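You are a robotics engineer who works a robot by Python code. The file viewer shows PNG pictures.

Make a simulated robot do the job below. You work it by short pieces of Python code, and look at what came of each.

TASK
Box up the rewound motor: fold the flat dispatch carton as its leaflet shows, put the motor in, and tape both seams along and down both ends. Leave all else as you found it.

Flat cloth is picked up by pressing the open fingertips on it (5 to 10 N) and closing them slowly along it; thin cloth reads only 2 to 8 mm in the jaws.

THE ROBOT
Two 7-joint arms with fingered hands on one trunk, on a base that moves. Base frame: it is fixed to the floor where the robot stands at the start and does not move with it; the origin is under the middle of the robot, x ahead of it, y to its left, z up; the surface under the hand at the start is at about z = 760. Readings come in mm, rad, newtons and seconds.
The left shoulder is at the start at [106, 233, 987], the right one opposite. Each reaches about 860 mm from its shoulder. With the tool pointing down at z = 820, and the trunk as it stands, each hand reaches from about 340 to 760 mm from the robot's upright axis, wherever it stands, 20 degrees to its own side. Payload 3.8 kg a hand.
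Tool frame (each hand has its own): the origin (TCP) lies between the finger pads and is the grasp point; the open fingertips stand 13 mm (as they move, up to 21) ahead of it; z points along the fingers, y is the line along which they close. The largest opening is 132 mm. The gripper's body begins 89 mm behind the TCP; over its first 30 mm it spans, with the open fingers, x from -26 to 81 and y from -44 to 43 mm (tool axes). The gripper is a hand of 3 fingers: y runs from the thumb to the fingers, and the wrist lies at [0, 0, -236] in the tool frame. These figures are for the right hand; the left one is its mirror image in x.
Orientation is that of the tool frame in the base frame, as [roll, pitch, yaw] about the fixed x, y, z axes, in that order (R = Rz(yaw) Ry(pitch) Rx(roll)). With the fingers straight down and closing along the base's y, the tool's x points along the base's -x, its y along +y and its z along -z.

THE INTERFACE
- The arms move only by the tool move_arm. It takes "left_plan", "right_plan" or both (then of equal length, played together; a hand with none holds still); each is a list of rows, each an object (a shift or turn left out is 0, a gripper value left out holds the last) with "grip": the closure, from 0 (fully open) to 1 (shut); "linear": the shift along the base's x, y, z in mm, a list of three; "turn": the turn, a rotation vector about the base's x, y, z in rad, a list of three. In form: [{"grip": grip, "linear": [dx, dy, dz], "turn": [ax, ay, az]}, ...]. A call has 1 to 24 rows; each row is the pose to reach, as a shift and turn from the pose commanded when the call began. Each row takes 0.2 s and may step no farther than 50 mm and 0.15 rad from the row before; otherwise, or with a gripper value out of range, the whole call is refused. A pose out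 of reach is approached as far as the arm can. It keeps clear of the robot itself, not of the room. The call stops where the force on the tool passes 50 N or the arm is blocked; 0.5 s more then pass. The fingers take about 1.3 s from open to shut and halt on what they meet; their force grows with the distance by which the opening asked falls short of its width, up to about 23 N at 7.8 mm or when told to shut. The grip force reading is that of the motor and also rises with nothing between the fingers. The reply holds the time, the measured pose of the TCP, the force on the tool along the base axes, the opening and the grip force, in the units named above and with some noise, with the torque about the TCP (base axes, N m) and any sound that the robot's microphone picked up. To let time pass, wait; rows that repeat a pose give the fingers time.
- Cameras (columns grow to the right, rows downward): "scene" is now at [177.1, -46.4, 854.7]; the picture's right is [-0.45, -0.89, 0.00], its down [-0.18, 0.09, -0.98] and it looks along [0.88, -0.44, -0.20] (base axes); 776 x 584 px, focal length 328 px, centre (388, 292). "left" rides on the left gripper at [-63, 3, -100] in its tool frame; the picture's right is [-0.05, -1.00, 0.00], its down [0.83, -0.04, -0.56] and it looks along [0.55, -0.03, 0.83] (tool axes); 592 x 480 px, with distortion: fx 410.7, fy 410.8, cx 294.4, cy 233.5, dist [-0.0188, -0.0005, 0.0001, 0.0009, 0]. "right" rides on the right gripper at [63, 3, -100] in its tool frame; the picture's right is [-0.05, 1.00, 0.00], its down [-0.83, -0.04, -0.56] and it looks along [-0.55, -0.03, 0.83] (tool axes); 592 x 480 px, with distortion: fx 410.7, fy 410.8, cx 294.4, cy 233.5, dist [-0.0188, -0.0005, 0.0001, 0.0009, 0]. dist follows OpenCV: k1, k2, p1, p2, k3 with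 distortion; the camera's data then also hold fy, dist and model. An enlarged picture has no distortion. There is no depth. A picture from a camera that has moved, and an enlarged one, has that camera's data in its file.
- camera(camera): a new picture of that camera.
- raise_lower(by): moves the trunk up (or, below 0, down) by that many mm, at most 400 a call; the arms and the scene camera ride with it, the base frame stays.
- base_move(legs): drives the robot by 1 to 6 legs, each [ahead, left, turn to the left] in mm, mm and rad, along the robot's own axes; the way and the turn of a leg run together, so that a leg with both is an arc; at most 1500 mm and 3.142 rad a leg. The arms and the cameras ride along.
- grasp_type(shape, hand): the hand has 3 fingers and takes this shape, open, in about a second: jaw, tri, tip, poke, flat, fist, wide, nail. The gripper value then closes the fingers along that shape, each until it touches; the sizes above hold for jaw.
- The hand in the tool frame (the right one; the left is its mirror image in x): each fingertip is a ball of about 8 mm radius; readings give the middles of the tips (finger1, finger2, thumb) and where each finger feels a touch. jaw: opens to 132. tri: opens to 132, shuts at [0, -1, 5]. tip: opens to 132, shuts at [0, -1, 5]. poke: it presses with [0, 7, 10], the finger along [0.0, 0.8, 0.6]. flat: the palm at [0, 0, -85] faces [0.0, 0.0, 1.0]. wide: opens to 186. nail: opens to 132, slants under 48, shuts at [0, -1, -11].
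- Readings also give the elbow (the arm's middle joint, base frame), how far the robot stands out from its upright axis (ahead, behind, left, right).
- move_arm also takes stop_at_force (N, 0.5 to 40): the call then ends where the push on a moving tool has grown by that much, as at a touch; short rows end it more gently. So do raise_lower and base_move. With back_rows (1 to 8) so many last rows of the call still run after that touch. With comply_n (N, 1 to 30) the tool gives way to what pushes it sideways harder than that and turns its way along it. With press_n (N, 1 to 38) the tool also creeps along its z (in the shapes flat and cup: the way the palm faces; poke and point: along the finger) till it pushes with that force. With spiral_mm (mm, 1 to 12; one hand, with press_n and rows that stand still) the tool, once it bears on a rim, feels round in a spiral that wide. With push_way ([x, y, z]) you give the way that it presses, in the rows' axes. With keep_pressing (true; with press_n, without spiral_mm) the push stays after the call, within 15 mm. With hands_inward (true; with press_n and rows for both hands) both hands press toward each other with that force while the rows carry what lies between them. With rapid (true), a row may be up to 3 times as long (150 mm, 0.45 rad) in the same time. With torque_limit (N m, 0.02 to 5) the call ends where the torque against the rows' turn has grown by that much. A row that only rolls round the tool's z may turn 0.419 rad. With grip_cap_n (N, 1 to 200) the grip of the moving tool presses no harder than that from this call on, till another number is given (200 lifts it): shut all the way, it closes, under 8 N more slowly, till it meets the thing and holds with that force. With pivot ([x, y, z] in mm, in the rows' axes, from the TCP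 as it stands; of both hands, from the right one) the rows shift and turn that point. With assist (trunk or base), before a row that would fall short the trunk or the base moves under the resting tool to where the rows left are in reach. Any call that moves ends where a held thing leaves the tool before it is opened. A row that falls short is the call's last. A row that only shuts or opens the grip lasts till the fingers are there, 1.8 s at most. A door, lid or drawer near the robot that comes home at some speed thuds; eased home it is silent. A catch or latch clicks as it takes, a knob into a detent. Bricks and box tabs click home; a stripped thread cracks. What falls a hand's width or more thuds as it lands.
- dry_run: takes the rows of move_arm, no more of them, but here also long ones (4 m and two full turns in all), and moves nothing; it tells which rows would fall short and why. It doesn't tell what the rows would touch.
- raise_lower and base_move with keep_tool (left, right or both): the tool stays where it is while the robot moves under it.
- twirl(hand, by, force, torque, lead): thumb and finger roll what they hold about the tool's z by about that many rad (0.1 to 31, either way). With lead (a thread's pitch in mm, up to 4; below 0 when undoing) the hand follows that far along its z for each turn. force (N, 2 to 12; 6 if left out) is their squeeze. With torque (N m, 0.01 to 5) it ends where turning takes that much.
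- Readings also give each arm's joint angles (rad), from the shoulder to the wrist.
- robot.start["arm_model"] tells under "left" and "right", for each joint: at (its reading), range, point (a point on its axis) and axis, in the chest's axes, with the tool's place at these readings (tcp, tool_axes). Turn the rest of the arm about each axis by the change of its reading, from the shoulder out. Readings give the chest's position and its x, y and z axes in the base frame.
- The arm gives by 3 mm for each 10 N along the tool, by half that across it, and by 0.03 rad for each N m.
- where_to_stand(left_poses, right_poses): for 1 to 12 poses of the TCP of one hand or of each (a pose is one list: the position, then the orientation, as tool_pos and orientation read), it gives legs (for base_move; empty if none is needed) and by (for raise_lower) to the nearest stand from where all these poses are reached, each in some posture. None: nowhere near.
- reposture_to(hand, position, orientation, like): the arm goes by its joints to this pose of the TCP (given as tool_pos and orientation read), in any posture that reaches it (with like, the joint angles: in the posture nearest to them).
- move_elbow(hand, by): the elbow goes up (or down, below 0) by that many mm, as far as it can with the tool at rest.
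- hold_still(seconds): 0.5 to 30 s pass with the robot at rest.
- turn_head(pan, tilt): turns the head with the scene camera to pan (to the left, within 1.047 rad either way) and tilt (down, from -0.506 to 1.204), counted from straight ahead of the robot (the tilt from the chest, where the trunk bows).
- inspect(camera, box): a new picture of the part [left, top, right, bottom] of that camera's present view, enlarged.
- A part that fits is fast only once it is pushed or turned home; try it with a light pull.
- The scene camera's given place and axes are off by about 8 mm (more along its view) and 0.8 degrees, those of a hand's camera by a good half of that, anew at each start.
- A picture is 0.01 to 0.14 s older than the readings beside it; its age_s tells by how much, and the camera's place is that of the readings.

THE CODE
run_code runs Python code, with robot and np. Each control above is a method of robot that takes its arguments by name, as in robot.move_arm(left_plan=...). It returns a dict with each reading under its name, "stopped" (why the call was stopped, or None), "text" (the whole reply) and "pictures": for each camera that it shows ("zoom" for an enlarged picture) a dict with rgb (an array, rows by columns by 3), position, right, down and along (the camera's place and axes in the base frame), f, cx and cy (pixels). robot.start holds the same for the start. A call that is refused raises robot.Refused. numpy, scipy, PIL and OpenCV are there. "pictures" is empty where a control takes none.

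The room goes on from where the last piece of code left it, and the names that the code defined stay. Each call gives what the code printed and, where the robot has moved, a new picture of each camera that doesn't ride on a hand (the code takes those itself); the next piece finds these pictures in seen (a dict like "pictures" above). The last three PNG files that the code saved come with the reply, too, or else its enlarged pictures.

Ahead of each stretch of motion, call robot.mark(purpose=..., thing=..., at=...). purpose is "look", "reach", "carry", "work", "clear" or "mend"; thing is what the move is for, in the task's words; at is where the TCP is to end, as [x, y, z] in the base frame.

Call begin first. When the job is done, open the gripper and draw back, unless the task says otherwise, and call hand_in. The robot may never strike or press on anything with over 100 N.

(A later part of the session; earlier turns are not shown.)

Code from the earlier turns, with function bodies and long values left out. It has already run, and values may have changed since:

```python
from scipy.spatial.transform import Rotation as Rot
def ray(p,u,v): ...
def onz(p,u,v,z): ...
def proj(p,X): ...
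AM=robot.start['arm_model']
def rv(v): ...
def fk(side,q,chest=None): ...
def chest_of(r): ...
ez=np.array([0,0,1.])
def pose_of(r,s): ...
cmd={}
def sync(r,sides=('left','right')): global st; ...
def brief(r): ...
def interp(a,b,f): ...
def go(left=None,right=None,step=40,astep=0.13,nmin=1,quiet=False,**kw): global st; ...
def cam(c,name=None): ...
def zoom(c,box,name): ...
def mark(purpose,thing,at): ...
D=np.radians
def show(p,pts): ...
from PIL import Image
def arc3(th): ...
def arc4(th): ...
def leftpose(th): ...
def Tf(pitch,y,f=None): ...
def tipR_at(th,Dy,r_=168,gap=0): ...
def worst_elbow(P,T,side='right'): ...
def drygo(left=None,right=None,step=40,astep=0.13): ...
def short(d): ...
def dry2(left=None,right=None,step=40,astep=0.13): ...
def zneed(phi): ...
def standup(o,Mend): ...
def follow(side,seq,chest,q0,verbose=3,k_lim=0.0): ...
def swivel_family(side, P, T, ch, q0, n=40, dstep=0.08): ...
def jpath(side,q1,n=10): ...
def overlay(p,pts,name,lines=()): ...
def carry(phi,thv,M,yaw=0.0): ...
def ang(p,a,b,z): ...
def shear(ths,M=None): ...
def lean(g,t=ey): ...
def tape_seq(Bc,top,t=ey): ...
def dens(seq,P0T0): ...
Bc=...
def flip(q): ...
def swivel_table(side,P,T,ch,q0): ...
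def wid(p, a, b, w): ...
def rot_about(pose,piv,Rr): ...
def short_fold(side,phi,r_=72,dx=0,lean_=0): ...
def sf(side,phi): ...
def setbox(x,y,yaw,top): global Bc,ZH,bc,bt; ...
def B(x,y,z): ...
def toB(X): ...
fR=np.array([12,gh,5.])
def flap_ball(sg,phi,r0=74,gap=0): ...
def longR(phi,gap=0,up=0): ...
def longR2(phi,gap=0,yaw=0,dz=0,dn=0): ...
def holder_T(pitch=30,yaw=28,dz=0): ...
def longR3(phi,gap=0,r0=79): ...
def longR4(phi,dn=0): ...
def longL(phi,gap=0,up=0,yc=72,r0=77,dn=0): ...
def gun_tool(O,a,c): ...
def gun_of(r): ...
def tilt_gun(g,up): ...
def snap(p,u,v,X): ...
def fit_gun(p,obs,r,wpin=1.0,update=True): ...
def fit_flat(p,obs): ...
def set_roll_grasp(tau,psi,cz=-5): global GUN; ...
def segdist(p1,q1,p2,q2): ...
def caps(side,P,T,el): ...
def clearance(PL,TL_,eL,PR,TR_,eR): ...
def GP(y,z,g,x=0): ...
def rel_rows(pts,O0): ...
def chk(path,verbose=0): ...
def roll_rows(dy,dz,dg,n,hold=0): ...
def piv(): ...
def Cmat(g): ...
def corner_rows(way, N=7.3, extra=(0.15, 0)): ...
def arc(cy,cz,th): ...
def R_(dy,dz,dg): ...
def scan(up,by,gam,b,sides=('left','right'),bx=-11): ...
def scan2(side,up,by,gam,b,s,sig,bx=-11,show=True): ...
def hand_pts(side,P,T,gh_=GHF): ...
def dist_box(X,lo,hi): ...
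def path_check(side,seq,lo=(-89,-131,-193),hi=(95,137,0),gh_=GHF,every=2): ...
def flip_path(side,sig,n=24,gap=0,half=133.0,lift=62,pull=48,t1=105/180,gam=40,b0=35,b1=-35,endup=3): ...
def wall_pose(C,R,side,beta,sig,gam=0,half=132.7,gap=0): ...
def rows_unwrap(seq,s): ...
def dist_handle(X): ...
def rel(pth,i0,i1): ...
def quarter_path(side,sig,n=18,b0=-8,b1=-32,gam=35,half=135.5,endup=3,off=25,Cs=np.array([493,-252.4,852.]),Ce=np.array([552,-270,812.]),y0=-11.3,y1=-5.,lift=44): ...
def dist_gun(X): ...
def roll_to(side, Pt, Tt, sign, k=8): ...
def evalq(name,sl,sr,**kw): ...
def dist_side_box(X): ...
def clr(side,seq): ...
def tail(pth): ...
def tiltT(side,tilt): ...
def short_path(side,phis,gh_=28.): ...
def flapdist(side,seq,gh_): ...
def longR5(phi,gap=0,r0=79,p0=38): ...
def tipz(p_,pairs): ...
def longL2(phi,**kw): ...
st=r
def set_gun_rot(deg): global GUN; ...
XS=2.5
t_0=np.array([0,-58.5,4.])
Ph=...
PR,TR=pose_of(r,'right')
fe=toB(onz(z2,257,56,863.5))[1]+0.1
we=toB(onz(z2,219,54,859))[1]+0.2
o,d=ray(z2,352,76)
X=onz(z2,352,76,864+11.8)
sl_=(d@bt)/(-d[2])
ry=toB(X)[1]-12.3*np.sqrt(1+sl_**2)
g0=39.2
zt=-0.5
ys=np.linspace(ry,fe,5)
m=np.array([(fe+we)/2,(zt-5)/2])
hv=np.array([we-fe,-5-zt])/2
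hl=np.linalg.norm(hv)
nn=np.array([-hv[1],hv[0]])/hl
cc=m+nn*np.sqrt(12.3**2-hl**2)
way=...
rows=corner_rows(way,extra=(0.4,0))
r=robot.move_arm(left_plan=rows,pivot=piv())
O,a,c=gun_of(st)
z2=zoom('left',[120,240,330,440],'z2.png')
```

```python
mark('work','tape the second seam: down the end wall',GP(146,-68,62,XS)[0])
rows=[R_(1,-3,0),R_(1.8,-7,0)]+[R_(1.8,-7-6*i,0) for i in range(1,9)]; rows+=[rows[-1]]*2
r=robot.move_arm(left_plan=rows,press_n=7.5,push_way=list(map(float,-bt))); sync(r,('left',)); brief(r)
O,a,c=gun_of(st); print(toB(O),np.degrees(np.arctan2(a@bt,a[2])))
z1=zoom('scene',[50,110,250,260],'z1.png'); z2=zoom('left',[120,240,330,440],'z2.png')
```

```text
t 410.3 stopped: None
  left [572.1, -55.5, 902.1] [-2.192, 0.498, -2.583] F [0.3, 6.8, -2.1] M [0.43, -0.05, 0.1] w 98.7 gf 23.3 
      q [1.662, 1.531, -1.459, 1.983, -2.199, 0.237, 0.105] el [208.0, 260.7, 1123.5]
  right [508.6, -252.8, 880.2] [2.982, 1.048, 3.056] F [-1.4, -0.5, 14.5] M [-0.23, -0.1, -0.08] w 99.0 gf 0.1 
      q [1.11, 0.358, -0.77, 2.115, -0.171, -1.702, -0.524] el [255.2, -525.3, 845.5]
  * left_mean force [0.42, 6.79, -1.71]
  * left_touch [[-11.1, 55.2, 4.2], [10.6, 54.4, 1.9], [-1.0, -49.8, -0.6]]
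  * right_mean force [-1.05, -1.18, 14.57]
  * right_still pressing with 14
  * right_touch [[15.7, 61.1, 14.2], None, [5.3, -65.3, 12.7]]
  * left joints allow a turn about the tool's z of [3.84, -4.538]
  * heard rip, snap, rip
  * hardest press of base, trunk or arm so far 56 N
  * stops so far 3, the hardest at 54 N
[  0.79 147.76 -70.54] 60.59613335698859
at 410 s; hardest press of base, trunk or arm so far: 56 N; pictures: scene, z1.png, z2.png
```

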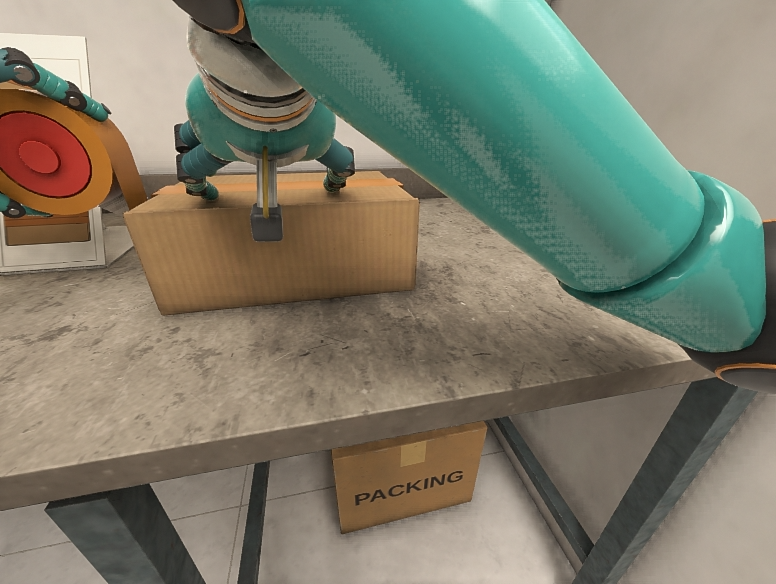

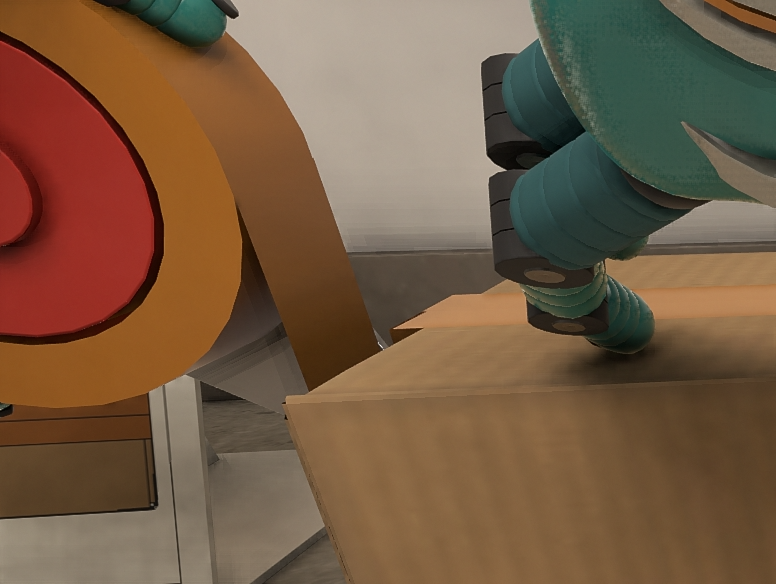

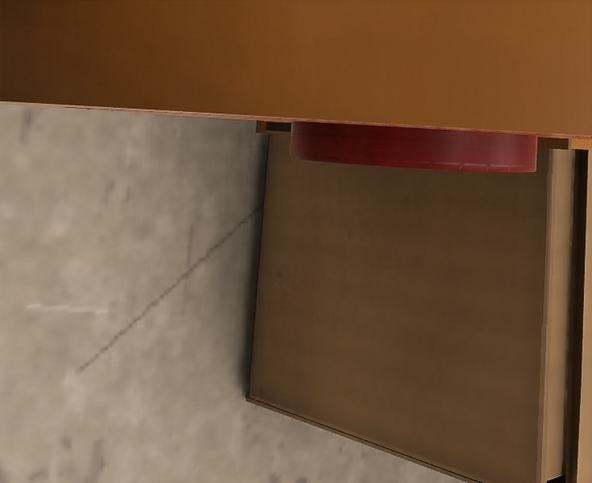

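```python
mark('work','tape the second seam: cut the tape with the blade',GP(150,-62,39,XS)[0])
rows=[R_(y,z,g) for y,z,g in zip((2,4,5,5.5,6,6,6,6,6,6),(0,0,0,0,0,1,3,6,9,9),(-3,-6,-9,-12,-15,-18,-21,-23,-24,-24))]
r=robot.move_arm(left_plan=rows,pivot=piv()); sync(r,('left',)); brief(r)
O,a,c=gun_of(st); print(toB(O),np.degrees(np.arctan2(a@bt,a[2])))
z1=zoom('scene',[50,110,250,260],'z1.png'); z2=zoom('left',[120,240,330,440],'z2.png')
```

```text
t 412.3 stopped: None
  left [571.0, -98.9, 920.6] [-2.645, 0.686, -2.847] F [0.7, 4.4, -6.2] M [0.4, 0.0, 0.15] w 98.7 gf 23.1 
      q [1.883, 1.356, -1.459, 2.065, -2.211, 0.819, 0.024] el [261.6, 219.9, 1142.8]
  right [508.7, -252.9, 880.2] [2.982, 1.05, 3.054] F [-1.0, -1.8, 15.3] M [-0.1, -0.09, 0.12] w 99.0 gf 0.1 
      q [1.11, 0.358, -0.77, 2.117, -0.171, -1.7, -0.524] el [255.4, -526.4, 843.2]
  * left_touch [[-11.4, 55.4, 4.9], [10.2, 53.4, 1.9], [-1.9, -49.9, -1.1]]
  * right_still pressing with 14
  * right_touch [[16.4, 61.2, 13.9], None, [4.7, -64.7, 13.3]]
  * left joints allow a turn about the tool's z of [3.84, -4.189]
  * heard rip, snap
  * hardest press of base, trunk or arm so far 56 N
  * stops so far 3, the hardest at 54 N
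[  0.66 153.65 -67.16] 36.63514750283845
at 412 s; hardest press of base, trunk or arm so far: 56 N; pictures: scene, z1.png, z2.png
```

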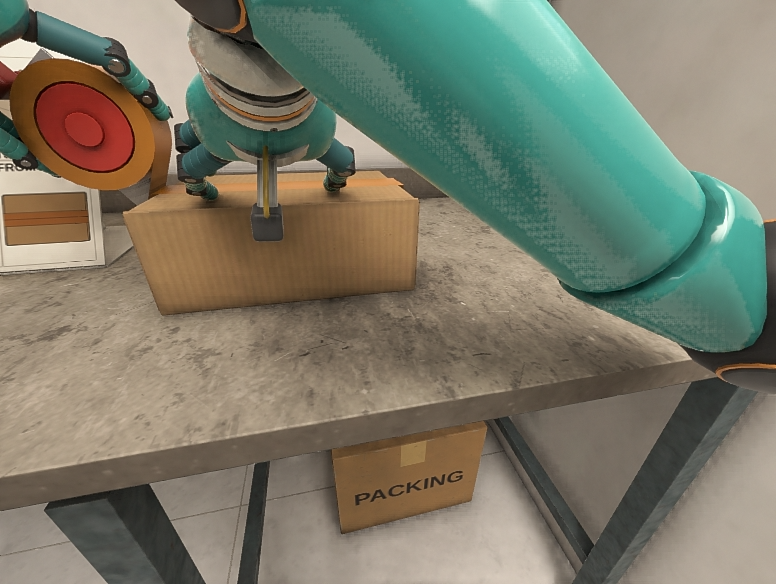

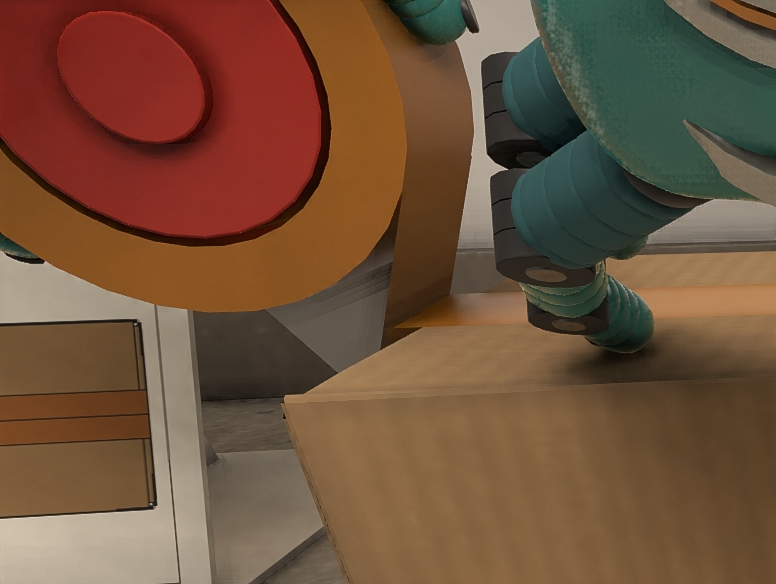

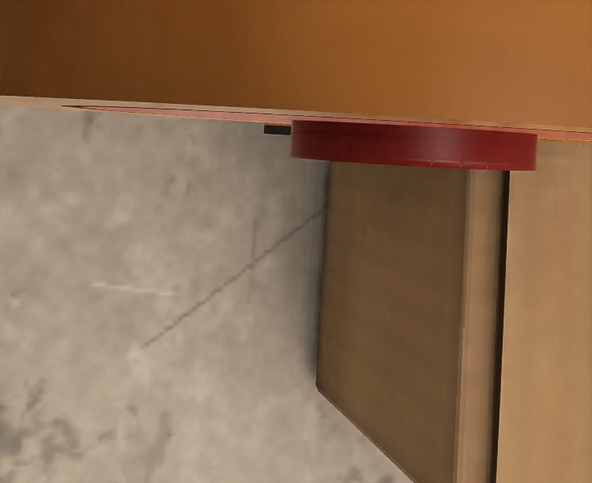

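```python
mark('clear','tape gun, away from the second seam',GP(205,-15,45,34)[0])
r=go(left=[GP(168,-60,38,10),GP(205,-15,45,34)],step=20)
z2=zoom('left',[140,250,380,445],'z2.png'); z1=zoom('scene',[50,110,250,260],'z1.png')
```

```text
!! left off by 8.6
t 414.7 stopped: None
  left [607.2, -37.7, 975.2] [-2.444, 0.638, -2.731] F [-0.2, 0.3, -4.3] M [-0.04, 0.03, -0.03] w 98.7 gf 22.8 
      q [1.934, 1.515, -1.475, 1.885, -1.756, 0.557, -0.387] el [222.9, 247.4, 1160.3]
  right [508.5, -253.0, 880.3] [2.985, 1.048, 3.053] F [-0.5, -0.2, 12.8] M [-0.23, -0.07, -0.1] w 99.1 gf 0.1 
      q [1.115, 0.356, -0.771, 2.117, -0.171, -1.709, -0.524] el [255.5, -525.1, 845.6]
  * left_touch [[-10.6, 55.5, 5.3], [10.4, 54.3, 2.1], [-0.9, -51.2, 0.6]]
  * right_still pressing with 14
  * right_touch [[16.3, 60.9, 13.5], None, [4.9, -65.2, 12.7]]
  * left joints allow a turn about the tool's z of [2.618, -3.316]
  * hardest press of base, trunk or arm so far 56 N
  * stops so far 3, the hardest at 54 N
at 415 s; hardest press of base, trunk or arm so far: 56 N; pictures: scene, z2.png, z1.png
```

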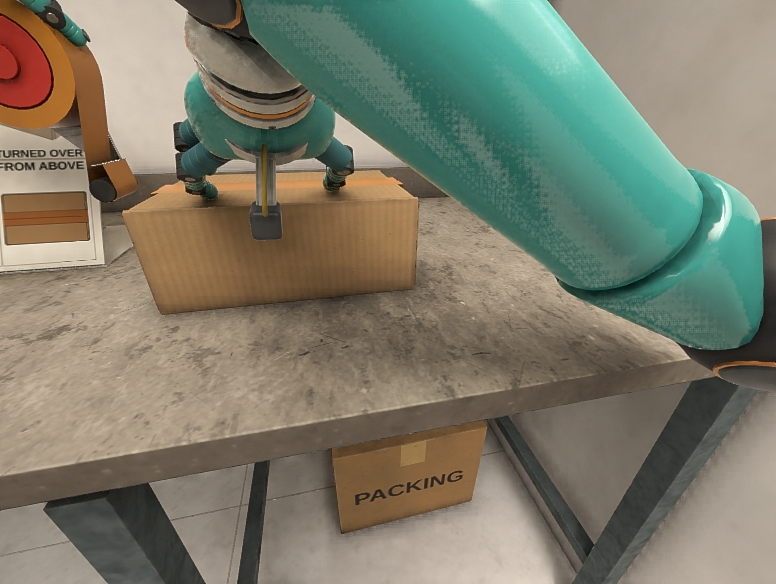

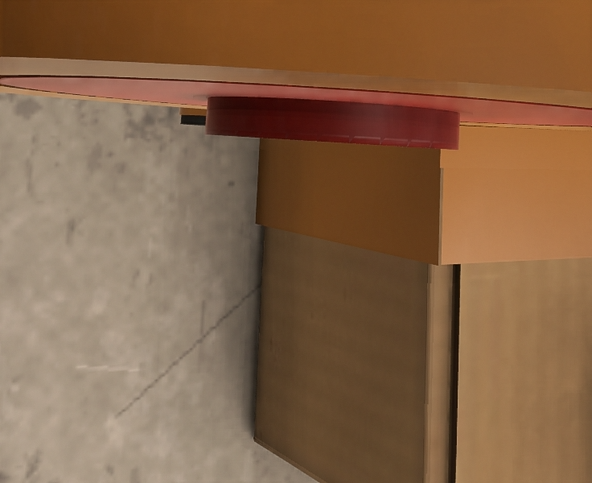

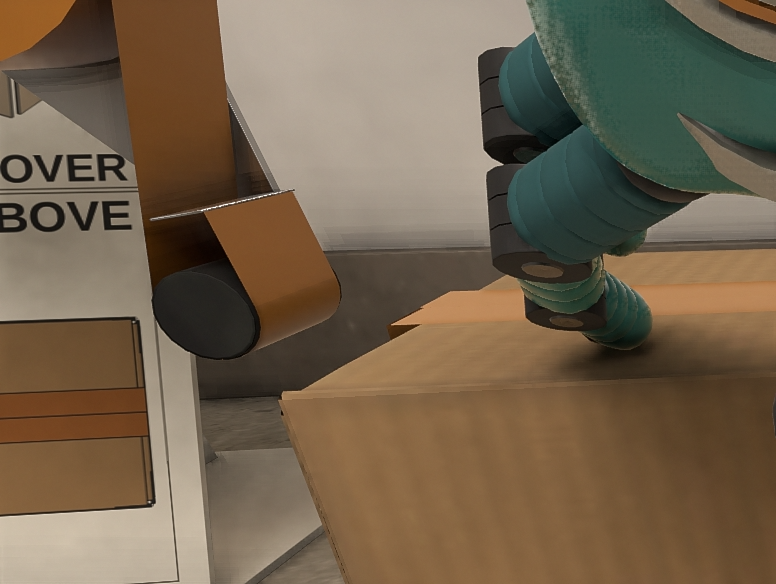

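```python
z2=zoom('left',[235,300,335,381],'z2.png')
im=np.asarray(z2['rgb']).astype(float); m=im[60:300,60:500].mean((0,1)); im2=(im-m)*4+128; Image.fromarray(im2.clip(0,255).astype(np.uint8)).save('z3.png')
for z in (0,-20,-40,-44,-60,-64,-104): print(z,proj(z2,B(-22,135.5,z))[0].round())
```

```text
0 [497. 341.]
-20 [388. 319.]
-40 [292. 299.]
-44 [274. 296.]
-60 [207. 282.]
-64 [191. 279.]
-104 [ 49. 250.]
at 415 s; hardest press of base, trunk or arm so far: 56 N; pictures: z2.png, z3.png
```

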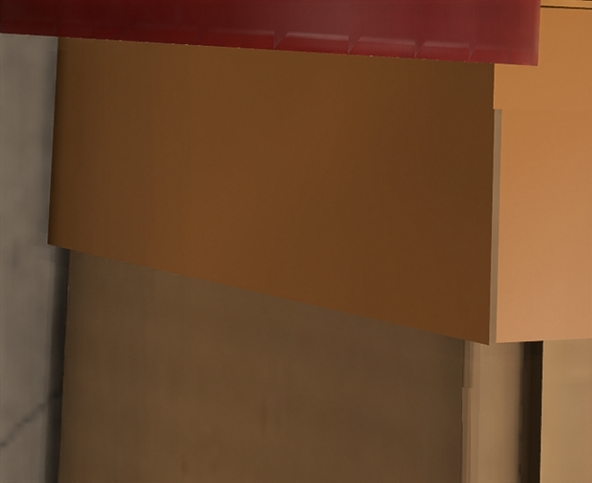

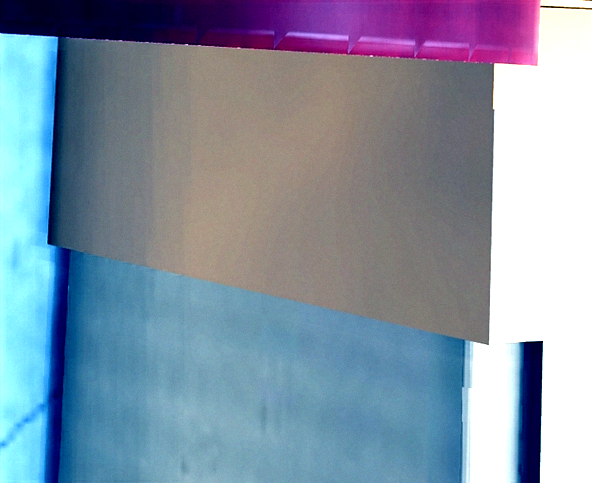

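```python
import inspect as _i
a=cam('scene','s.png'); b=cam('right','r.png'); c=cam('left','l.png')
print(Bc,bc,bt,ZH)
```

```text
[ 565.45 -263.41    0.  ] [ 1.   -0.04  0.  ] [ 0.04  1.   -0.  ] 864
at 415 s; hardest press of base, trunk or arm so far: 56 N; pictures: s.png, r.png, l.png
```

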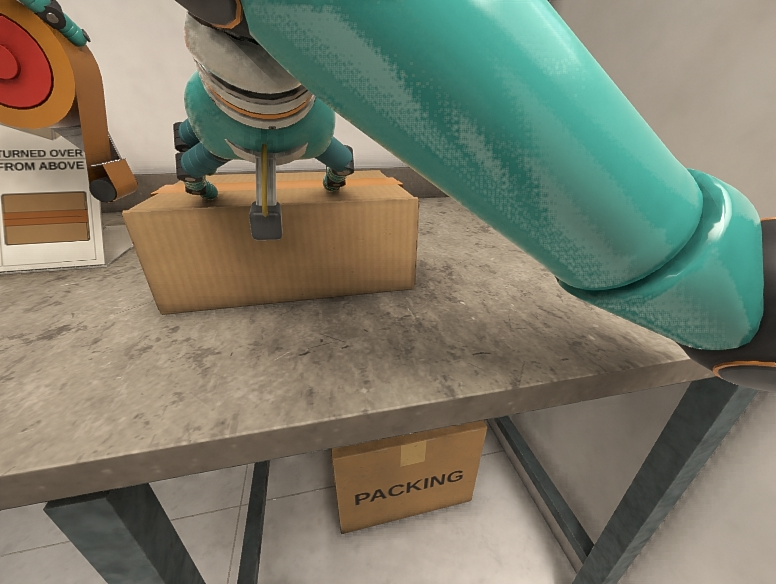

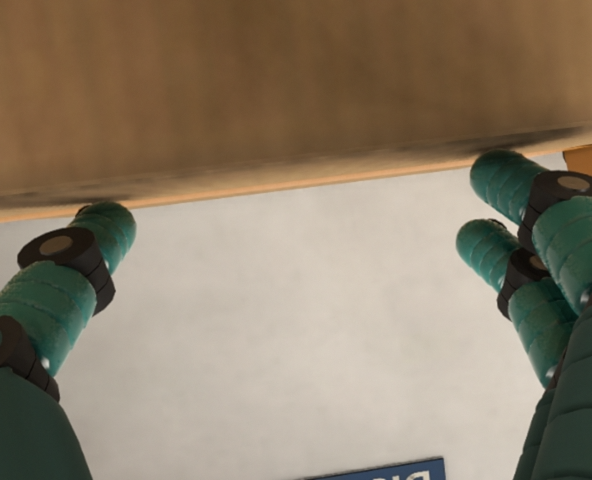

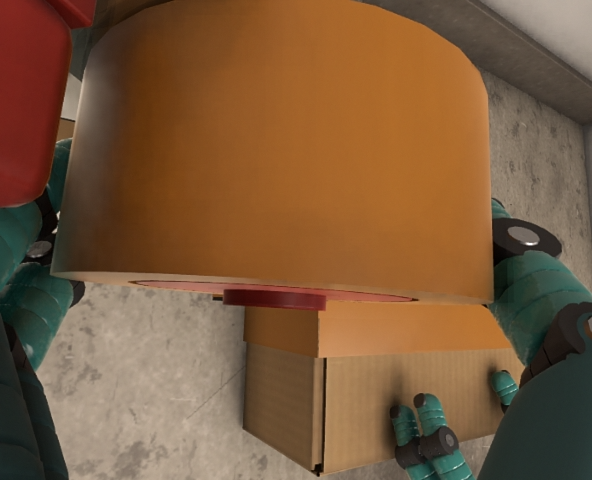

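```python
P0,T0=pose_of(st,'right')
Tv=rv(ez*D(22))@T0
Pv=B(-95,-255,35)
print(Pv)
seq=[(P0+ez*22,T0,0.25),(P0+ez*40-bc*25-bt*30,rv(ez*D(3))@T0,0.1),(Pv,Tv,0.0)]
sync(st)
d=dry2(right=seq); print(d['text'][:600])
path_check('right',dens(seq,cmd['right']),every=1)
cp=Pv+Tv@np.array([63,3,-100.]); print(toB(cp), Tv@np.array([-.55,-.03,.83]))
```

```text
[ 460.11 -514.32  899.  ]
every row is in reach
right fingertips at the last pose, as now bent (base frame): [[435.0, -462.0, 884.0], [447.0, -459.0, 905.0], [489.0, -565.0, 885.0]]
0 [ 508. -253.  902.] box (21, 'f1') table (112, 'cam') xmax (525, 'f2', -211, 914)
1 [ 495. -267.  911.] box (30, 'f1') table (121, 'cam') xmax (511, 'f2', -226, 923)
2 [ 482. -282.  920.] box (39, 'f1') table (130, 'cam') xmax (498, 'th', -324, 915)
3 [ 479. -321.  917.] box (35, 'f1') table (126, 'cam') xmax (497, 'th', -362, 911)
4 [ 475. -359.  913.] box (33, 'f1') table (123, 'cam') xmax (495, 'th', -400, 908)
5 [ 471. -398.  910.] box (31, 'f1') table (119, 'cam') xmax (494, 'th', -438, 904)
6 [ 468. -437.  906.] box (30, 'f1') table (115, 'cam') xmax (492, 'th', -476, 901)
7 [ 464. -476.  903.] box (51, 'f1') table (112, 'cam') xmax (491, 'th', -514, 897)
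8 [ 460. -514.  899.] box (86, 'f1') table (108, 'cam') xmax (489, 'th', -552, 894)
[-201.7  -305.67   29.97] [0.92 0.38 0.06]
at 415 s; hardest press of base, trunk or arm so far: 56 N; pictures: scene
```

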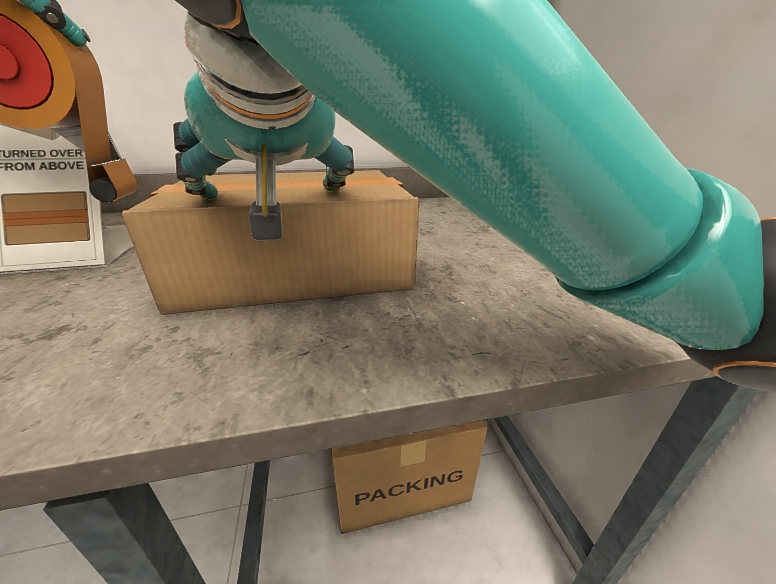

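```python
for yaw,p in ((22,(-95,-255,35)),(15,(-50,-235,40)),(10,(-45,-235,45))):
    Tv=rv(ez*D(yaw))@T0; Pv=B(*p)
    seq=[(P0+ez*22,T0,0.25),(P0+ez*42-bc*10-bt*30,rv(ez*D(2))@T0,0.1),(Pv,Tv,0.0)]
    print(yaw,p); follow('right',dens(seq,cmd['right']),chest_of(st),st['right_joint angles'],verbose=3)
```

```text
22 (-95, -255, 35)
    right 0 [ 1.15  0.35 -0.74  2.14 -0.14 -1.76 -0.55] [ 265. -518.  853.] 
    right 3 [ 0.92  0.68 -0.45  2.44  0.2  -1.59 -0.7 ] [ 213. -640.  855.] 
    right 6 [ 0.46  1.16 -0.03  2.44  0.68 -0.98 -0.85] [  90. -776.  937.] 
    right 7 [ 0.24  1.28  0.13  2.37  0.88 -0.74 -1.01] [  50. -799.  977.] 
15 (-50, -235, 40)
    right 0 [ 1.15  0.35 -0.74  2.14 -0.14 -1.76 -0.55] [ 265. -518.  853.] 
    right 3 [ 0.97  0.64 -0.48  2.38  0.16 -1.62 -0.69] [ 225. -625.  856.] 
    right 6 [ 0.66  0.96 -0.13  2.37  0.55 -1.2  -0.86] [ 139. -731.  891.] 
    right 7 [ 0.54  1.05 -0.01  2.32  0.7  -1.04 -0.95] [ 109. -757.  911.] 
10 (-45, -235, 45)
    right 0 [ 1.15  0.35 -0.74  2.14 -0.14 -1.76 -0.55] [ 265. -518.  853.] 
    right 3 [ 0.98  0.62 -0.49  2.38  0.13 -1.65 -0.67] [ 229. -618.  855.] 
    right 6 [ 0.7   0.91 -0.15  2.38  0.47 -1.3  -0.81] [ 151. -719.  882.] 
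    right 7 [ 0.6   0.99 -0.04  2.34  0.59 -1.16 -0.88] [ 123. -743.  898.]
at 415 s; hardest press of base, trunk or arm so far: 56 N; pictures: none, as the robot has not moved
```

```python
for yaw,roll,p in ((0,-60,(-30,-185,50)),(0,-75,(-20,-180,60)),(-4,-80,(-10,-175,65))):
    Tv=rv(ez*D(yaw))@T0@rv(np.array([0,0,D(roll)])); Pv=B(*p)
    seq=[(P0+ez*22,T0,0.25),(P0+ez*55-bt*30,T0@rv(np.array([0,0,D(-8)])),0.2),(Pv,Tv,0.0)]
    print(yaw,roll,p); S=dens(seq,cmd['right']); follow('right',S,chest_of(st),st['right_joint angles'],verbose=4)
    cp=Pv+Tv@np.array([63,3,-100.]); al=Tv@np.array([-.55,-.03,.83]); v=B(0,-132,-40)-cp; print('cam',toB(cp),'off',np.degrees(np.arccos(v@al/np.linalg.norm(v))),'graze',np.degrees(np.arcsin(v@bt/np.linalg.norm(v))))
    path_check('right',S,gh_=74,every=2)
```

```text
0 -60 (-30, -185, 50)
    right 0 [ 1.15  0.35 -0.74  2.14 -0.14 -1.76 -0.55] [ 265. -518.  853.] 
    right 4 [ 1.17  0.63 -0.65  2.3   0.1  -1.75 -0.88] [ 273. -602.  890.] 
    right 8 [ 1.07  1.04 -0.61  2.36  0.31 -1.46 -1.26] [ 228. -714.  949.] 
    right 9 [ 1.04  1.14 -0.6   2.35  0.34 -1.37 -1.36] [ 212. -737.  970.] 
cam [-128.58 -248.37   65.64] off 26.58540637981609 graze 34.96550093700852
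0 [ 508. -253.  902.] box (22, 'th') table (112, 'cam') xmax (524, 'th', -327, 894)
2 [ 507. -283.  935.] box (47, 'f1') table (145, 'cam') xmax (527, 'th', -357, 937)
4 [ 513. -330.  929.] box (25, 'f1') table (129, 'f1') xmax (542, 'th', -400, 947)
6 [ 519. -377.  923.] box (5, 'f1') table (109, 'f1') xmax (556, 'th', -438, 956)
8 [ 525. -424.  917.] box (-8, 'f1') table (92, 'f1') xmax (568, 'th', -471, 963)
9 [ 528. -447.  914.] box (-5, 'k2') table (85, 'f1') xmax (573, 'th', -487, 965)
0 -75 (-20, -180, 60)
    right 0 [ 1.15  0.35 -0.74  2.14 -0.14 -1.76 -0.55] [ 265. -518.  853.] 
    right 4 [ 1.19  0.6  -0.67  2.28  0.09 -1.77 -0.88] [ 279. -590.  892.] 
    right 8 [ 1.17  0.93 -0.67  2.33  0.28 -1.57 -1.26] [ 257. -682.  944.] 
    right 11 [ 1.15  1.19 -0.7   2.33  0.38 -1.35 -1.56] [ 226. -737.  995.] 
cam [-110.53 -250.7    88.  ] off 26.940463867609587 graze 35.06283497022485
0 [ 508. -253.  902.] box (22, 'th') table (112, 'cam') xmax (524, 'th', -327, 894)
2 [ 507. -283.  935.] box (47, 'f1') table (145, 'cam') xmax (527, 'th', -357, 937)
4 [ 514. -318.  933.] box (29, 'f1') table (133, 'f1') xmax (543, 'th', -388, 951)
6 [ 521. -354.  930.] box (12, 'f1') table (116, 'f1') xmax (558, 'th', -415, 963)
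8 [ 528. -389.  928.] box (-1, 'f1') table (103, 'f1') xmax (571, 'th', -437, 974)
10 [ 535. -425.  925.] box (-2, 'k1') table (93, 'f1') xmax (582, 'th', -456, 981)
11 [ 538. -442.  924.] box (4, 'k2') table (89, 'k1') xmax (587, 'th', -465, 983)
-4 -80 (-10, -175, 65)
    right 0 [ 1.15  0.35 -0.74  2.14 -0.14 -1.76 -0.55] [ 265. -518.  853.] 
    right 4 [ 1.21  0.57 -0.67  2.26  0.08 -1.8  -0.87] [ 283. -582.  893.] 
    right 8 [ 1.22  0.86 -0.69  2.29  0.26 -1.66 -1.23] [ 273. -658.  939.] 
    right 12 [ 1.23  1.13 -0.75  2.29  0.36 -1.44 -1.6 ] [ 246. -721.  995.] 
cam [-102.58 -240.96   97.49] off 29.250243219496152 graze 32.42287532304038
0 [ 508. -253.  902.] box (22, 'th') table (112, 'cam') xmax (524, 'th', -327, 894)
2 [ 507. -283.  935.] box (47, 'f1') table (145, 'cam') xmax (527, 'th', -357, 937)
4 [ 515. -314.  934.] box (31, 'f1') table (135, 'f1') xmax (544, 'th', -384, 951)
6 [ 524. -345.  933.] box (16, 'f1') table (120, 'f1') xmax (559, 'th', -407, 965)
8 [ 532. -376.  932.] box (4, 'f1') table (108, 'f1') xmax (573, 'th', -426, 976)
10 [ 540. -407.  930.] box (-5, 'f1') table (99, 'f1') xmax (585, 'th', -443, 985)
12 [ 548. -438.  929.] box (3, 'k2') table (93, 'k1') xmax (596, 'th', -457, 990)
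at 415 s; hardest press of base, trunk or arm so far: 56 N; pictures: none, as the robot has not moved
```

```python
import itertools
res=[]
ch=chest_of(st)
for yaw,roll,x,y,z in itertools.product((-25,-15,-5),(0,-30,-60,-90),(-90,-60,-30),(-170,-195,-220),(40,70,100)):
    Tv=rv(ez*D(yaw))@T0@rv(np.array([0,0,D(roll)])); Pv=B(x,y,z)
    cp=Pv+Tv@np.array([63,3,-100.]); al=Tv@np.array([-.55,-.03,.83]); v=B(0,-132,-40)-cp
    off=np.degrees(np.arccos(v@al/np.linalg.norm(v))); gr=np.degrees(np.arcsin(v@bt/np.linalg.norm(v)))
    if off>25 or gr<22: continue
    H=hand_pts('right',Pv,Tv,74); db=min(dist_box(X,(-91,-133,-104),(91,135,0))-r for X,r in H.values())
    if db<22: continue
    seq=[(P0+ez*22,T0,0.25),(P0+ez*65-bt*30,T0,0.2),(Pv,Tv,0.0)]
    fo=follow('right',dens(seq,cmd['right']),ch,st['right_joint angles'],verbose=0)
    res.append((round(-fo[-1][1][1]),yaw,roll,x,y,z,round(off),round(gr),round(db),fo[-1][0].round(2),round(max(f[2] for f in fo),3)))
res.sort(key=lambda r:r[0])
for r in res[:14]: print(r)
```

```text
(453, -15, -90, -90, -195, 70, 16, 25, 41, array([ 0.77, -0.01, -0.07,  2.51, -0.41, -1.79, -2.91]), np.float64(0.005))
(460, -5, -90, -90, -170, 70, 18, 24, 29, array([ 0.77,  0.01, -0.04,  2.51, -0.22, -1.78, -2.97]), np.float64(0.02))
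(460, -5, -90, -90, -170, 100, 23, 22, 43, array([ 0.89,  0.03, -0.01,  2.51, -0.21, -1.91, -2.97]), np.float64(0.029))
(478, -15, -60, -90, -220, 40, 21, 29, 27, array([ 0.65,  0.04, -0.02,  2.51, -0.31, -1.67, -2.36]), np.float64(0.005))
(479, -15, -90, -90, -220, 70, 16, 30, 62, array([ 0.76,  0.06,  0.  ,  2.51, -0.31, -1.8 , -2.9 ]), np.float64(0.026))
(491, -15, -90, -90, -220, 40, 12, 32, 62, array([ 0.65,  0.08, -0.04,  2.51, -0.3 , -1.68, -2.84]), np.float64(0.005))
(498, -15, -90, -90, -220, 100, 20, 28, 70, array([ 0.88,  0.15, -0.  ,  2.51, -0.26, -1.95, -2.85]), np.float64(0.035))
(501, -5, -90, -90, -195, 40, 10, 31, 47, array([ 0.64,  0.1 , -0.  ,  2.51, -0.11, -1.66, -2.91]), np.float64(0.017))
(513, -5, -90, -90, -195, 70, 16, 29, 47, array([ 0.75,  0.17,  0.  ,  2.51, -0.07, -1.8 , -2.86]), np.float64(0.038))
(514, -5, -60, -90, -195, 70, 23, 27, 25, array([ 0.75,  0.17,  0.  ,  2.51, -0.07, -1.8 , -2.34]), np.float64(0.038))
(531, -5, -90, -90, -195, 100, 20, 27, 57, array([ 0.87,  0.26,  0.  ,  2.51, -0.01, -1.93, -2.79]), np.float64(0.046))
(577, -5, -60, -90, -220, 40, 18, 33, 35, array([ 0.61,  0.34,  0.  ,  2.51,  0.05, -1.65, -2.2 ]), np.float64(0.027))
(577, -5, -90, -90, -220, 40, 9, 36, 69, array([ 0.61,  0.34,  0.  ,  2.51,  0.05, -1.65, -2.72]), np.float64(0.027))
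(580, -5, -90, -90, -170, 40, 14, 26, 29, array([ 0.71,  0.39, -0.23,  2.51, -0.08, -1.71, -2.54]), np.float64(0.001))
at 415 s; hardest press of base, trunk or arm so far: 56 N; pictures: none, as the robot has not moved
```

```python
from scipy.optimize import least_squares
rg=np.array(AM['right']['range']); print(rg)
qn=np.array(st['right_joint angles'])
def ik_el(P,T,ey,q0):
    def f(q):
        p,t,pts,ax=fk('right',q,ch)
        return np.r_[(p-P),Rot.from_matrix(t@T.T).as_rotvec()*300,(pts[3][1]-ey)*0.05]
    s=least_squares(f,np.clip(q0,rg[:,0]+0.06,rg[:,1]-0.06),bounds=(rg[:,0]+0.05,rg[:,1]-0.05)); return s.x,np.abs(s.fun[:6]).max(),fk('right',s.x,ch)[2][3]
res=[]
for pit,yaw,roll,x,y,z in itertools.product((0,-8),(-10,0,10),(0,-30,-60),(-70,-40,-10),(-185,-205,-225),(30,60)):
    Tv=rv(ez*D(yaw))@rv(bt*D(pit))@T0@rv(np.array([0,0,D(roll)])); Pv=B(x,y,z)
    cp=Pv+Tv@np.array([63,3,-100.]); al=Tv@np.array([-.55,-.03,.83]); v=B(0,-132,-40)-cp
    off=np.degrees(np.arccos(v@al/np.linalg.norm(v))); gr=np.degrees(np.arcsin(v@bt/np.linalg.norm(v)))
    if off>27 or gr<23: continue
    H=hand_pts('right',Pv,Tv,74); db=min(dist_box(X,(-91,-133,-104),(91,135,0))-r for X,r in H.values())
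    if db<20: continue
    q,e,el=ik_el(Pv,Tv,-610,qn)
    if e<2: res.append((round(np.abs(q-qn).sum(),2),pit,yaw,roll,x,y,z,round(off),round(gr),round(db),q.round(2),el.round()))
res.sort(key=lambda r:r[0])
for r in res[:14]: print(r)
```

```text
[[-1.15  2.97]
 [-0.4   2.57]
 [-2.57  2.57]
 [ 0.03  2.51]
 [-2.86  2.86]
 [-2.01  2.01]
 [-3.    3.  ]]
(np.float64(3.29), 0, -10, -60, -70, -225, 30, 21, 35, 29, array([ 0.65,  0.47, -0.11,  2.46, -0.01, -1.63, -1.99]), array([ 132., -610.,  794.]))
(np.float64(3.4), -8, -10, -60, -70, -225, 30, 23, 36, 26, array([ 0.54,  0.43, -0.15,  2.46, -0.17, -1.41, -2.  ]), array([  95., -605.,  781.]))
(np.float64(3.85), 0, 0, -60, -40, -225, 60, 27, 41, 32, array([ 0.73,  0.47,  0.07,  2.38,  0.27, -1.58, -2.19]), array([ 159., -610.,  806.]))
(np.float64(3.93), 0, 0, -60, -40, -225, 30, 22, 44, 28, array([ 0.65,  0.46,  0.04,  2.36,  0.23, -1.48, -2.2 ]), array([ 133., -610.,  795.]))
(np.float64(4.03), 0, 0, -60, -70, -225, 30, 17, 40, 36, array([ 0.59,  0.44,  0.05,  2.46,  0.22, -1.52, -2.2 ]), array([ 112., -610.,  788.]))
(np.float64(4.13), -8, 0, -60, -40, -225, 30, 25, 45, 27, array([ 0.55,  0.44,  0.02,  2.37,  0.14, -1.26, -2.2 ]), array([  99., -610.,  784.]))
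(np.float64(4.24), -8, 0, -60, -70, -225, 30, 20, 40, 35, array([ 0.48,  0.43,  0.01,  2.46,  0.12, -1.28, -2.2 ]), array([  75., -610.,  779.]))
(np.float64(4.25), 0, 10, -60, -40, -205, 60, 25, 42, 23, array([ 0.73,  0.47,  0.13,  2.35,  0.45, -1.53, -2.34]), array([ 158., -610.,  805.]))
(np.float64(4.35), 0, 10, -60, -70, -205, 60, 22, 38, 27, array([ 0.67,  0.45,  0.14,  2.46,  0.45, -1.57, -2.32]), array([ 140., -610.,  797.]))
(np.float64(4.36), 0, 10, -60, -40, -205, 30, 19, 45, 21, array([ 0.65,  0.45,  0.1 ,  2.33,  0.42, -1.42, -2.36]), array([ 132., -610.,  794.]))
(np.float64(4.44), 0, 10, -60, -40, -225, 60, 25, 45, 42, array([ 0.71,  0.46,  0.21,  2.34,  0.5 , -1.53, -2.4 ]), array([ 151., -610.,  802.]))
(np.float64(4.44), 0, 10, -60, -10, -225, 30, 24, 53, 38, array([ 0.69,  0.46,  0.16,  2.22,  0.48, -1.39, -2.44]), array([ 147., -610.,  800.]))
(np.float64(4.46), 0, 10, -60, -70, -205, 30, 16, 41, 25, array([ 0.59,  0.44,  0.11,  2.43,  0.42, -1.46, -2.35]), array([ 111., -610.,  788.]))
(np.float64(4.55), 0, 10, -60, -70, -225, 60, 21, 42, 44, array([ 0.65,  0.44,  0.23,  2.45,  0.51, -1.57, -2.39]), array([ 133., -610.,  795.]))
at 415 s; hardest press of base, trunk or arm so far: 56 N; pictures: none, as the robot has not moved
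```

```python
res=[]
for pit,yaw,roll,x,y,z in itertools.product((0,),(-5,0,8),(-50,-65),(-70,-50,-30),(-235,-255),(40,60)):
    Tv=rv(ez*D(yaw))@rv(bt*D(pit))@T0@rv(np.array([0,0,D(roll)])); Pv=B(x,y,z)
    cp=Pv+Tv@np.array([63,3,-100.]); al=Tv@np.array([-.55,-.03,.83]); v=B(0,-132,-40)-cp
    off=np.degrees(np.arccos(v@al/np.linalg.norm(v))); gr=np.degrees(np.arcsin(v@bt/np.linalg.norm(v)))
    if off>25 or gr<23: continue
    H=hand_pts('right',Pv,Tv,74); db=min(dist_box(X,(-91,-133,-104),(91,135,0))-r for X,r in H.values())
    if db<52: continue
    q,e,el=ik_el(Pv,Tv,-625,qn)
    if e<2: res.append((round(np.abs(q-qn).sum(),2),pit,yaw,roll,x,y,z,round(off),round(gr),round(db),q.round(2),el.round(),Pv,Tv))
res.sort(key=lambda r:r[0])
for r in res[:8]: print(r[:-2])
Pv,Tv=res[0][-2:]; qv=res[0][10]
Pl=P0+ez*62-bc*5
ql=follow('right',dens([(Pl,T0,0)],cmd['right']),ch,qn,verbose=0)[-1][0]; print(ql)
for f in np.linspace(0,1,9):
    q=ql+(qv-ql)*f; p,t,pts,ax=fk('right',q,ch)
    H=hand_pts('right',p,t,74); db=min((round(dist_box(X,(-91,-133,-104),(91,135,0))-r),k) for k,(X,r) in H.items())
    print(round(f,2),toB(p).round(),db,pts[3].round())
```

```text
(np.float64(3.96), 0, 8, -65, -70, -255, 60, 19, 46, 76, array([ 1.14,  1.78, -0.93,  2.46,  0.34, -0.78, -1.1 ]), array([ 124., -795., 1137.]))
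(np.float64(4.03), 0, -5, -65, -50, -255, 40, 24, 45, 60, array([ 0.64,  0.5 ,  0.08,  2.41,  0.22, -1.53, -2.22]), array([ 129., -625.,  800.]))
(np.float64(4.18), 0, 0, -50, -70, -255, 40, 24, 43, 56, array([ 0.57,  0.48,  0.16,  2.46,  0.34, -1.52, -2.07]), array([ 109., -625.,  793.]))
(np.float64(4.3), 0, 0, -65, -50, -255, 60, 25, 45, 67, array([ 0.67,  0.5 ,  0.17,  2.41,  0.36, -1.57, -2.33]), array([ 141., -625.,  804.]))
(np.float64(4.36), 0, 0, -65, -50, -255, 40, 22, 47, 66, array([ 0.62,  0.49,  0.15,  2.39,  0.34, -1.49, -2.33]), array([ 123., -625.,  798.]))
(np.float64(4.44), 0, 0, -65, -70, -255, 40, 19, 44, 71, array([ 0.57,  0.48,  0.16,  2.46,  0.34, -1.52, -2.33]), array([ 109., -625.,  793.]))
(np.float64(4.5), 0, 8, -65, -30, -235, 60, 25, 48, 54, array([ 0.71,  0.51,  0.19,  2.31,  0.5 , -1.5 , -2.43]), array([ 153., -625.,  810.]))
(np.float64(4.57), 0, 8, -65, -30, -235, 40, 22, 50, 53, array([ 0.66,  0.5 ,  0.17,  2.3 ,  0.48, -1.43, -2.45]), array([ 137., -625.,  803.]))
[ 1.23  0.32 -0.68  2.18 -0.1  -1.87 -0.6 ]
0.0 [-62.   8.  78.] (62, 'th') [ 281. -502.  869.]
0.12 [-40. -23.  78.] (53, 'f1') [ 284. -558.  884.]
0.25 [-26. -55.  77.] (41, 'f1') [ 279. -612.  905.]
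0.38 [-18. -87.  75.] (29, 'f1') [ 267. -662.  933.]
0.5 [ -17. -120.   72.] (16, 'f1') [ 248. -706.  967.]
0.62 [ -22. -154.   67.] (4, 'k1') [ 223. -742. 1006.]
0.75 [ -33. -188.   63.] (8, 'k1') [ 194. -770. 1048.]
0.88 [ -48. -222.   60.] (36, 'f2') [ 160. -788. 1092.]
1.0 [ -69. -256.   59.] (77, 'f2') [ 124. -795. 1137.]
at 415 s; hardest press of base, trunk or arm so far: 56 N; pictures: none, as the robot has not moved
```

```python
Pv,Tv=res[1][-2:]; qv=res[1][10]
for Pl in (P0+ez*62-bc*5,P0+ez*70-bc*10-bt*40):
    ql=follow('right',dens([(P0+ez*22,T0,0),(Pl,T0,0)],cmd['right']),ch,qn,verbose=0)[-1][0]; print(ql)
    for f in np.linspace(0,1,9):
        q=ql+(qv-ql)*f; p,t,pts,ax=fk('right',q,ch)
        H=hand_pts('right',p,t,58); db=min((round(dist_box(X,(-91,-133,-104),(91,135,0))-r),k) for k,(X,r) in H.items())
        print(round(f,2),toB(p).round(),db,pts[3].round())
print(Rot.from_matrix(Tv).as_euler('xyz'))
```

```text
[ 1.22  0.32 -0.68  2.18 -0.1  -1.87 -0.6 ]
0.0 [-62.   8.  78.] (62, 'f1') [ 281. -502.  869.]
0.12 [-54. -18.  70.] (48, 'f1') [ 267. -518.  855.]
0.25 [-47. -46.  63.] (35, 'f1') [ 251. -534.  843.]
0.38 [-41. -77.  56.] (23, 'f1') [ 234. -549.  831.]
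0.5 [ -38. -110.   51.] (12, 'f1') [ 215. -565.  822.]
0.62 [ -37. -144.   46.] (2, 'f1') [ 195. -580.  814.]
0.75 [ -39. -179.   44.] (0, 'k1') [ 175. -595.  807.]
0.88 [ -43. -216.   43.] (23, 'k2') [ 153. -610.  803.]
1.0 [ -50. -252.   44.] (64, 'k2') [ 131. -624.  800.]
[ 1.18  0.4  -0.61  2.29 -0.04 -1.89 -0.64]
0.0 [-67. -32.  86.] (70, 'f1') [ 275. -533.  867.]
0.12 [-60. -53.  79.] (57, 'f1') [ 260. -545.  854.]
0.25 [-54. -76.  72.] (44, 'f1') [ 245. -557.  843.]
0.38 [ -49. -101.   66.] (31, 'f1') [ 228. -568.  832.]
0.5 [ -45. -128.   59.] (19, 'f1') [ 210. -580.  823.]
0.62 [ -43. -157.   54.] (8, 'f1') [ 191. -591.  815.]
0.75 [ -43. -188.   50.] (10, 'k1') [ 172. -603.  809.]
0.88 [ -45. -219.   46.] (28, 'k2') [ 151. -614.  804.]
1.0 [ -50. -252.   44.] (64, 'k2') [ 131. -624.  800.]
[-2.15  0.45 -1.85]
at 415 s; hardest press of base, trunk or arm so far: 56 N; pictures: none, as the robot has not moved
```

```python
Pl=P0+ez*85-bc*10-bt*50; Tl=rv(bt*D(-4))@T0
ql=follow('right',dens([(P0+ez*22,T0,0),(Pl,Tl,0)],cmd['right']),ch,qn,verbose=0)[-1][0]; print(ql)
for yaw,roll,p in ((-3,-65,(-60,-255,70)),(0,-55,(-65,-255,60)),(-3,-70,(-60,-250,80))):
    Tv=rv(ez*D(yaw))@T0@rv(np.array([0,0,D(roll)])); Pv=B(*p)
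    qv,e,el=ik_el(Pv,Tv,-625,res[1][10]); print(yaw,roll,p,qv.round(2),e,el.round())
    cp=Pv+Tv@np.array([63,3,-100.]); Rr=Tv@np.array([[-.05,1,0],[-.83,-.04,-.56],[-.55,-.03,.83]]).T
    for X in (B(-24,-132,0),B(24,-132,0),B(-24,-132,-104),B(24,-132,-104)):
        v=Rr.T@(X-cp); print('  px',(294+410*v[0]/v[2]).round(),(233+410*v[1]/v[2]).round(),end='')
    print()
    out=[]
    for f in np.linspace(0,1,13):
        q=ql+(qv-ql)*f; p_,t,pts,ax=fk('right',q,ch)
        H=hand_pts('right',p_,t,58); out.append(min(round(dist_box(X,(-91,-133,-104),(91,135,0))-r) for k,(X,r) in H.items()))
    print(out)
```

```text
[ 1.17  0.44 -0.61  2.33 -0.07 -1.87 -0.64]
-3 -65 (-60, -255, 70) [ 0.69  0.51  0.15  2.46  0.31 -1.64 -2.26] 2.9396095173403954e-13 [ 148. -625.  808.]
  px 474.0 272.0  px 412.0 242.0  px 593.0 149.0  px 518.0 139.0
[85, 77, 69, 61, 54, 47, 40, 34, 28, 34, 44, 57, 77]
0 -55 (-65, -255, 60) [ 0.64  0.49  0.18  2.46  0.36 -1.59 -2.15] 1.6376838676969188e-13 [ 131. -625.  801.]
  px 475.0 250.0  px 413.0 226.0  px 586.0 107.0  px 510.0 105.0
[85, 76, 68, 60, 52, 45, 37, 31, 24, 27, 40, 53, 72]
-3 -70 (-60, -250, 80) [ 0.73  0.52  0.13  2.46  0.31 -1.68 -2.33] 0.16099831854103286 [ 160. -626.  813.]
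  px 467.0 266.0  px 407.0 235.0  px 588.0 157.0  px 515.0 143.0
[85, 77, 70, 63, 56, 49, 43, 38, 33, 39, 49, 61, 80]
at 415 s; hardest press of base, trunk or arm so far: 56 N; pictures: none, as the robot has not moved
```

```python
for pit,yaw,roll,p in ((0,10,-55,(-60,-245,55)),(5,12,-50,(-60,-245,55)),(6,12,-40,(-65,-245,50)),(8,15,-45,(-60,-240,55))):
    Tv=rv(ez*D(yaw))@rv(bt*D(pit))@T0@rv(np.array([0,0,D(roll)])); Pv=B(*p)
    qv,e,el=ik_el(Pv,Tv,-635,res[1][10]); print(pit,yaw,roll,p,qv.round(2),round(e,2),el.round())
    cp=Pv+Tv@np.array([63,3,-100.]); Rr=Tv@np.array([[-.05,1,0],[-.83,-.04,-.56],[-.55,-.03,.83]]).T
    for X in (B(-24,-132,0),B(24,-132,0),B(-24,-132,-104),B(24,-132,-104)):
        v=Rr.T@(X-cp); print('  px',(294+410*v[0]/v[2]).round(),(233+410*v[1]/v[2]).round(),end='')
    print()
    out=[]
    for f in np.linspace(0,1,13):
        q=ql+(qv-ql)*f; p_,t,pts,ax=fk('right',q,ch)
        H=hand_pts('right',p_,t,74); out.append(min(round(dist_box(X,(-91,-133,-104),(91,135,0))-r) for k,(X,r) in H.items()))
    print(out)
```

```text
0 10 -55 (-60, -245, 55) [ 0.62  0.52  0.25  2.4   0.58 -1.49 -2.29] 0.0 [ 124. -635.  803.]
  px 435.0 231.0  px 373.0 202.0  px 547.0 90.0  px 472.0 81.0
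[86, 73, 62, 51, 41, 32, 23, 15, 8, 4, 17, 33, 57]
5 12 -50 (-60, -245, 55) [ 0.69  0.53  0.28  2.36  0.65 -1.62 -2.22] 0.0 [ 147. -635.  812.]
  px 428.0 223.0  px 364.0 202.0  px 518.0 75.0  px 445.0 74.0
[86, 74, 62, 52, 42, 33, 25, 18, 12, 8, 21, 35, 56]
6 12 -40 (-65, -245, 50) [ 0.68  0.53  0.28  2.37  0.65 -1.63 -2.04] 0.0 [ 144. -635.  811.]
  px 436.0 210.0  px 372.0 199.0  px 507.0 45.0  px 435.0 58.0
[86, 74, 63, 53, 44, 36, 28, 21, 15, 9, 19, 32, 50]
8 15 -45 (-60, -240, 55) [ 0.74  0.54  0.28  2.32  0.72 -1.68 -2.16] 0.0 [ 161. -635.  819.]
  px 418.0 209.0  px 352.0 195.0  px 493.0 54.0  px 421.0 61.0
[86, 73, 62, 52, 42, 34, 26, 20, 14, 10, 22, 33, 52]
at 415 s; hardest press of base, trunk or arm so far: 56 N; pictures: none, as the robot has not moved
```

```python
Tv=rv(ez*D(12))@rv(bt*D(5))@T0@rv(np.array([0,0,D(-50)])); Pv=B(-62,-248,62)
qv,e,el=ik_el(Pv,Tv,-635,res[1][10]); print(qv.round(2),e,el.round())
out=[]
for f in np.linspace(0,1,13):
    q=ql+(qv-ql)*f; p_,t,pts,ax=fk('right',q,ch)
    H=hand_pts('right',p_,t,58); out.append(min(round(dist_box(X,(-91,-133,-104),(91,135,0))-r) for k,(X,r) in H.items()))
print(out)
mark('clear','taped dispatch carton',Pv)
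r=go(right=[(P0+ez*20,T0,None),(P0+ez*55-bc*4-bt*15,rv(bt*D(-2))@T0,None),(Pl+ez*8,Tl,None)],step=45)
sync(r,('right',))
a=cam('left','l.png')
```

```text
[ 0.71  0.53  0.3   2.37  0.67 -1.65 -2.22] 4.547473508864641e-13 [ 151. -635.  814.]
[85, 74, 64, 55, 47, 40, 33, 28, 23, 26, 40, 53, 72]
!! right off by 7.8
t 415.9 stopped: None
  left [608.1, -36.9, 975.0] [-2.443, 0.635, -2.73] F [-0.2, -0.5, -4.0] M [-0.05, 0.01, 0.02] w 98.7 gf 22.5 
      q [1.936, 1.515, -1.475, 1.885, -1.754, 0.557, -0.387] el [216.9, 247.5, 1160.1]
  right [499.3, -301.6, 966.1] [2.978, 1.099, 3.05] F [0.8, -0.1, 0.3] M [0.03, 0.03, 0.01] w 98.7 gf 0.1 
      q [1.192, 0.435, -0.607, 2.32, -0.045, -1.88, -0.635] el [278.3, -544.5, 874.2]
  * left_touch [[-10.8, 54.6, 4.9], [9.0, 54.7, 1.3], [-1.0, -50.5, -0.3]]
  * right joints allow a turn about the tool's z of [2.094, -4.363]
  * hardest press of base, trunk or arm so far 56 N
  * stops so far 3, the hardest at 54 N
at 416 s; hardest press of base, trunk or arm so far: 56 N; pictures: scene, l.png
```

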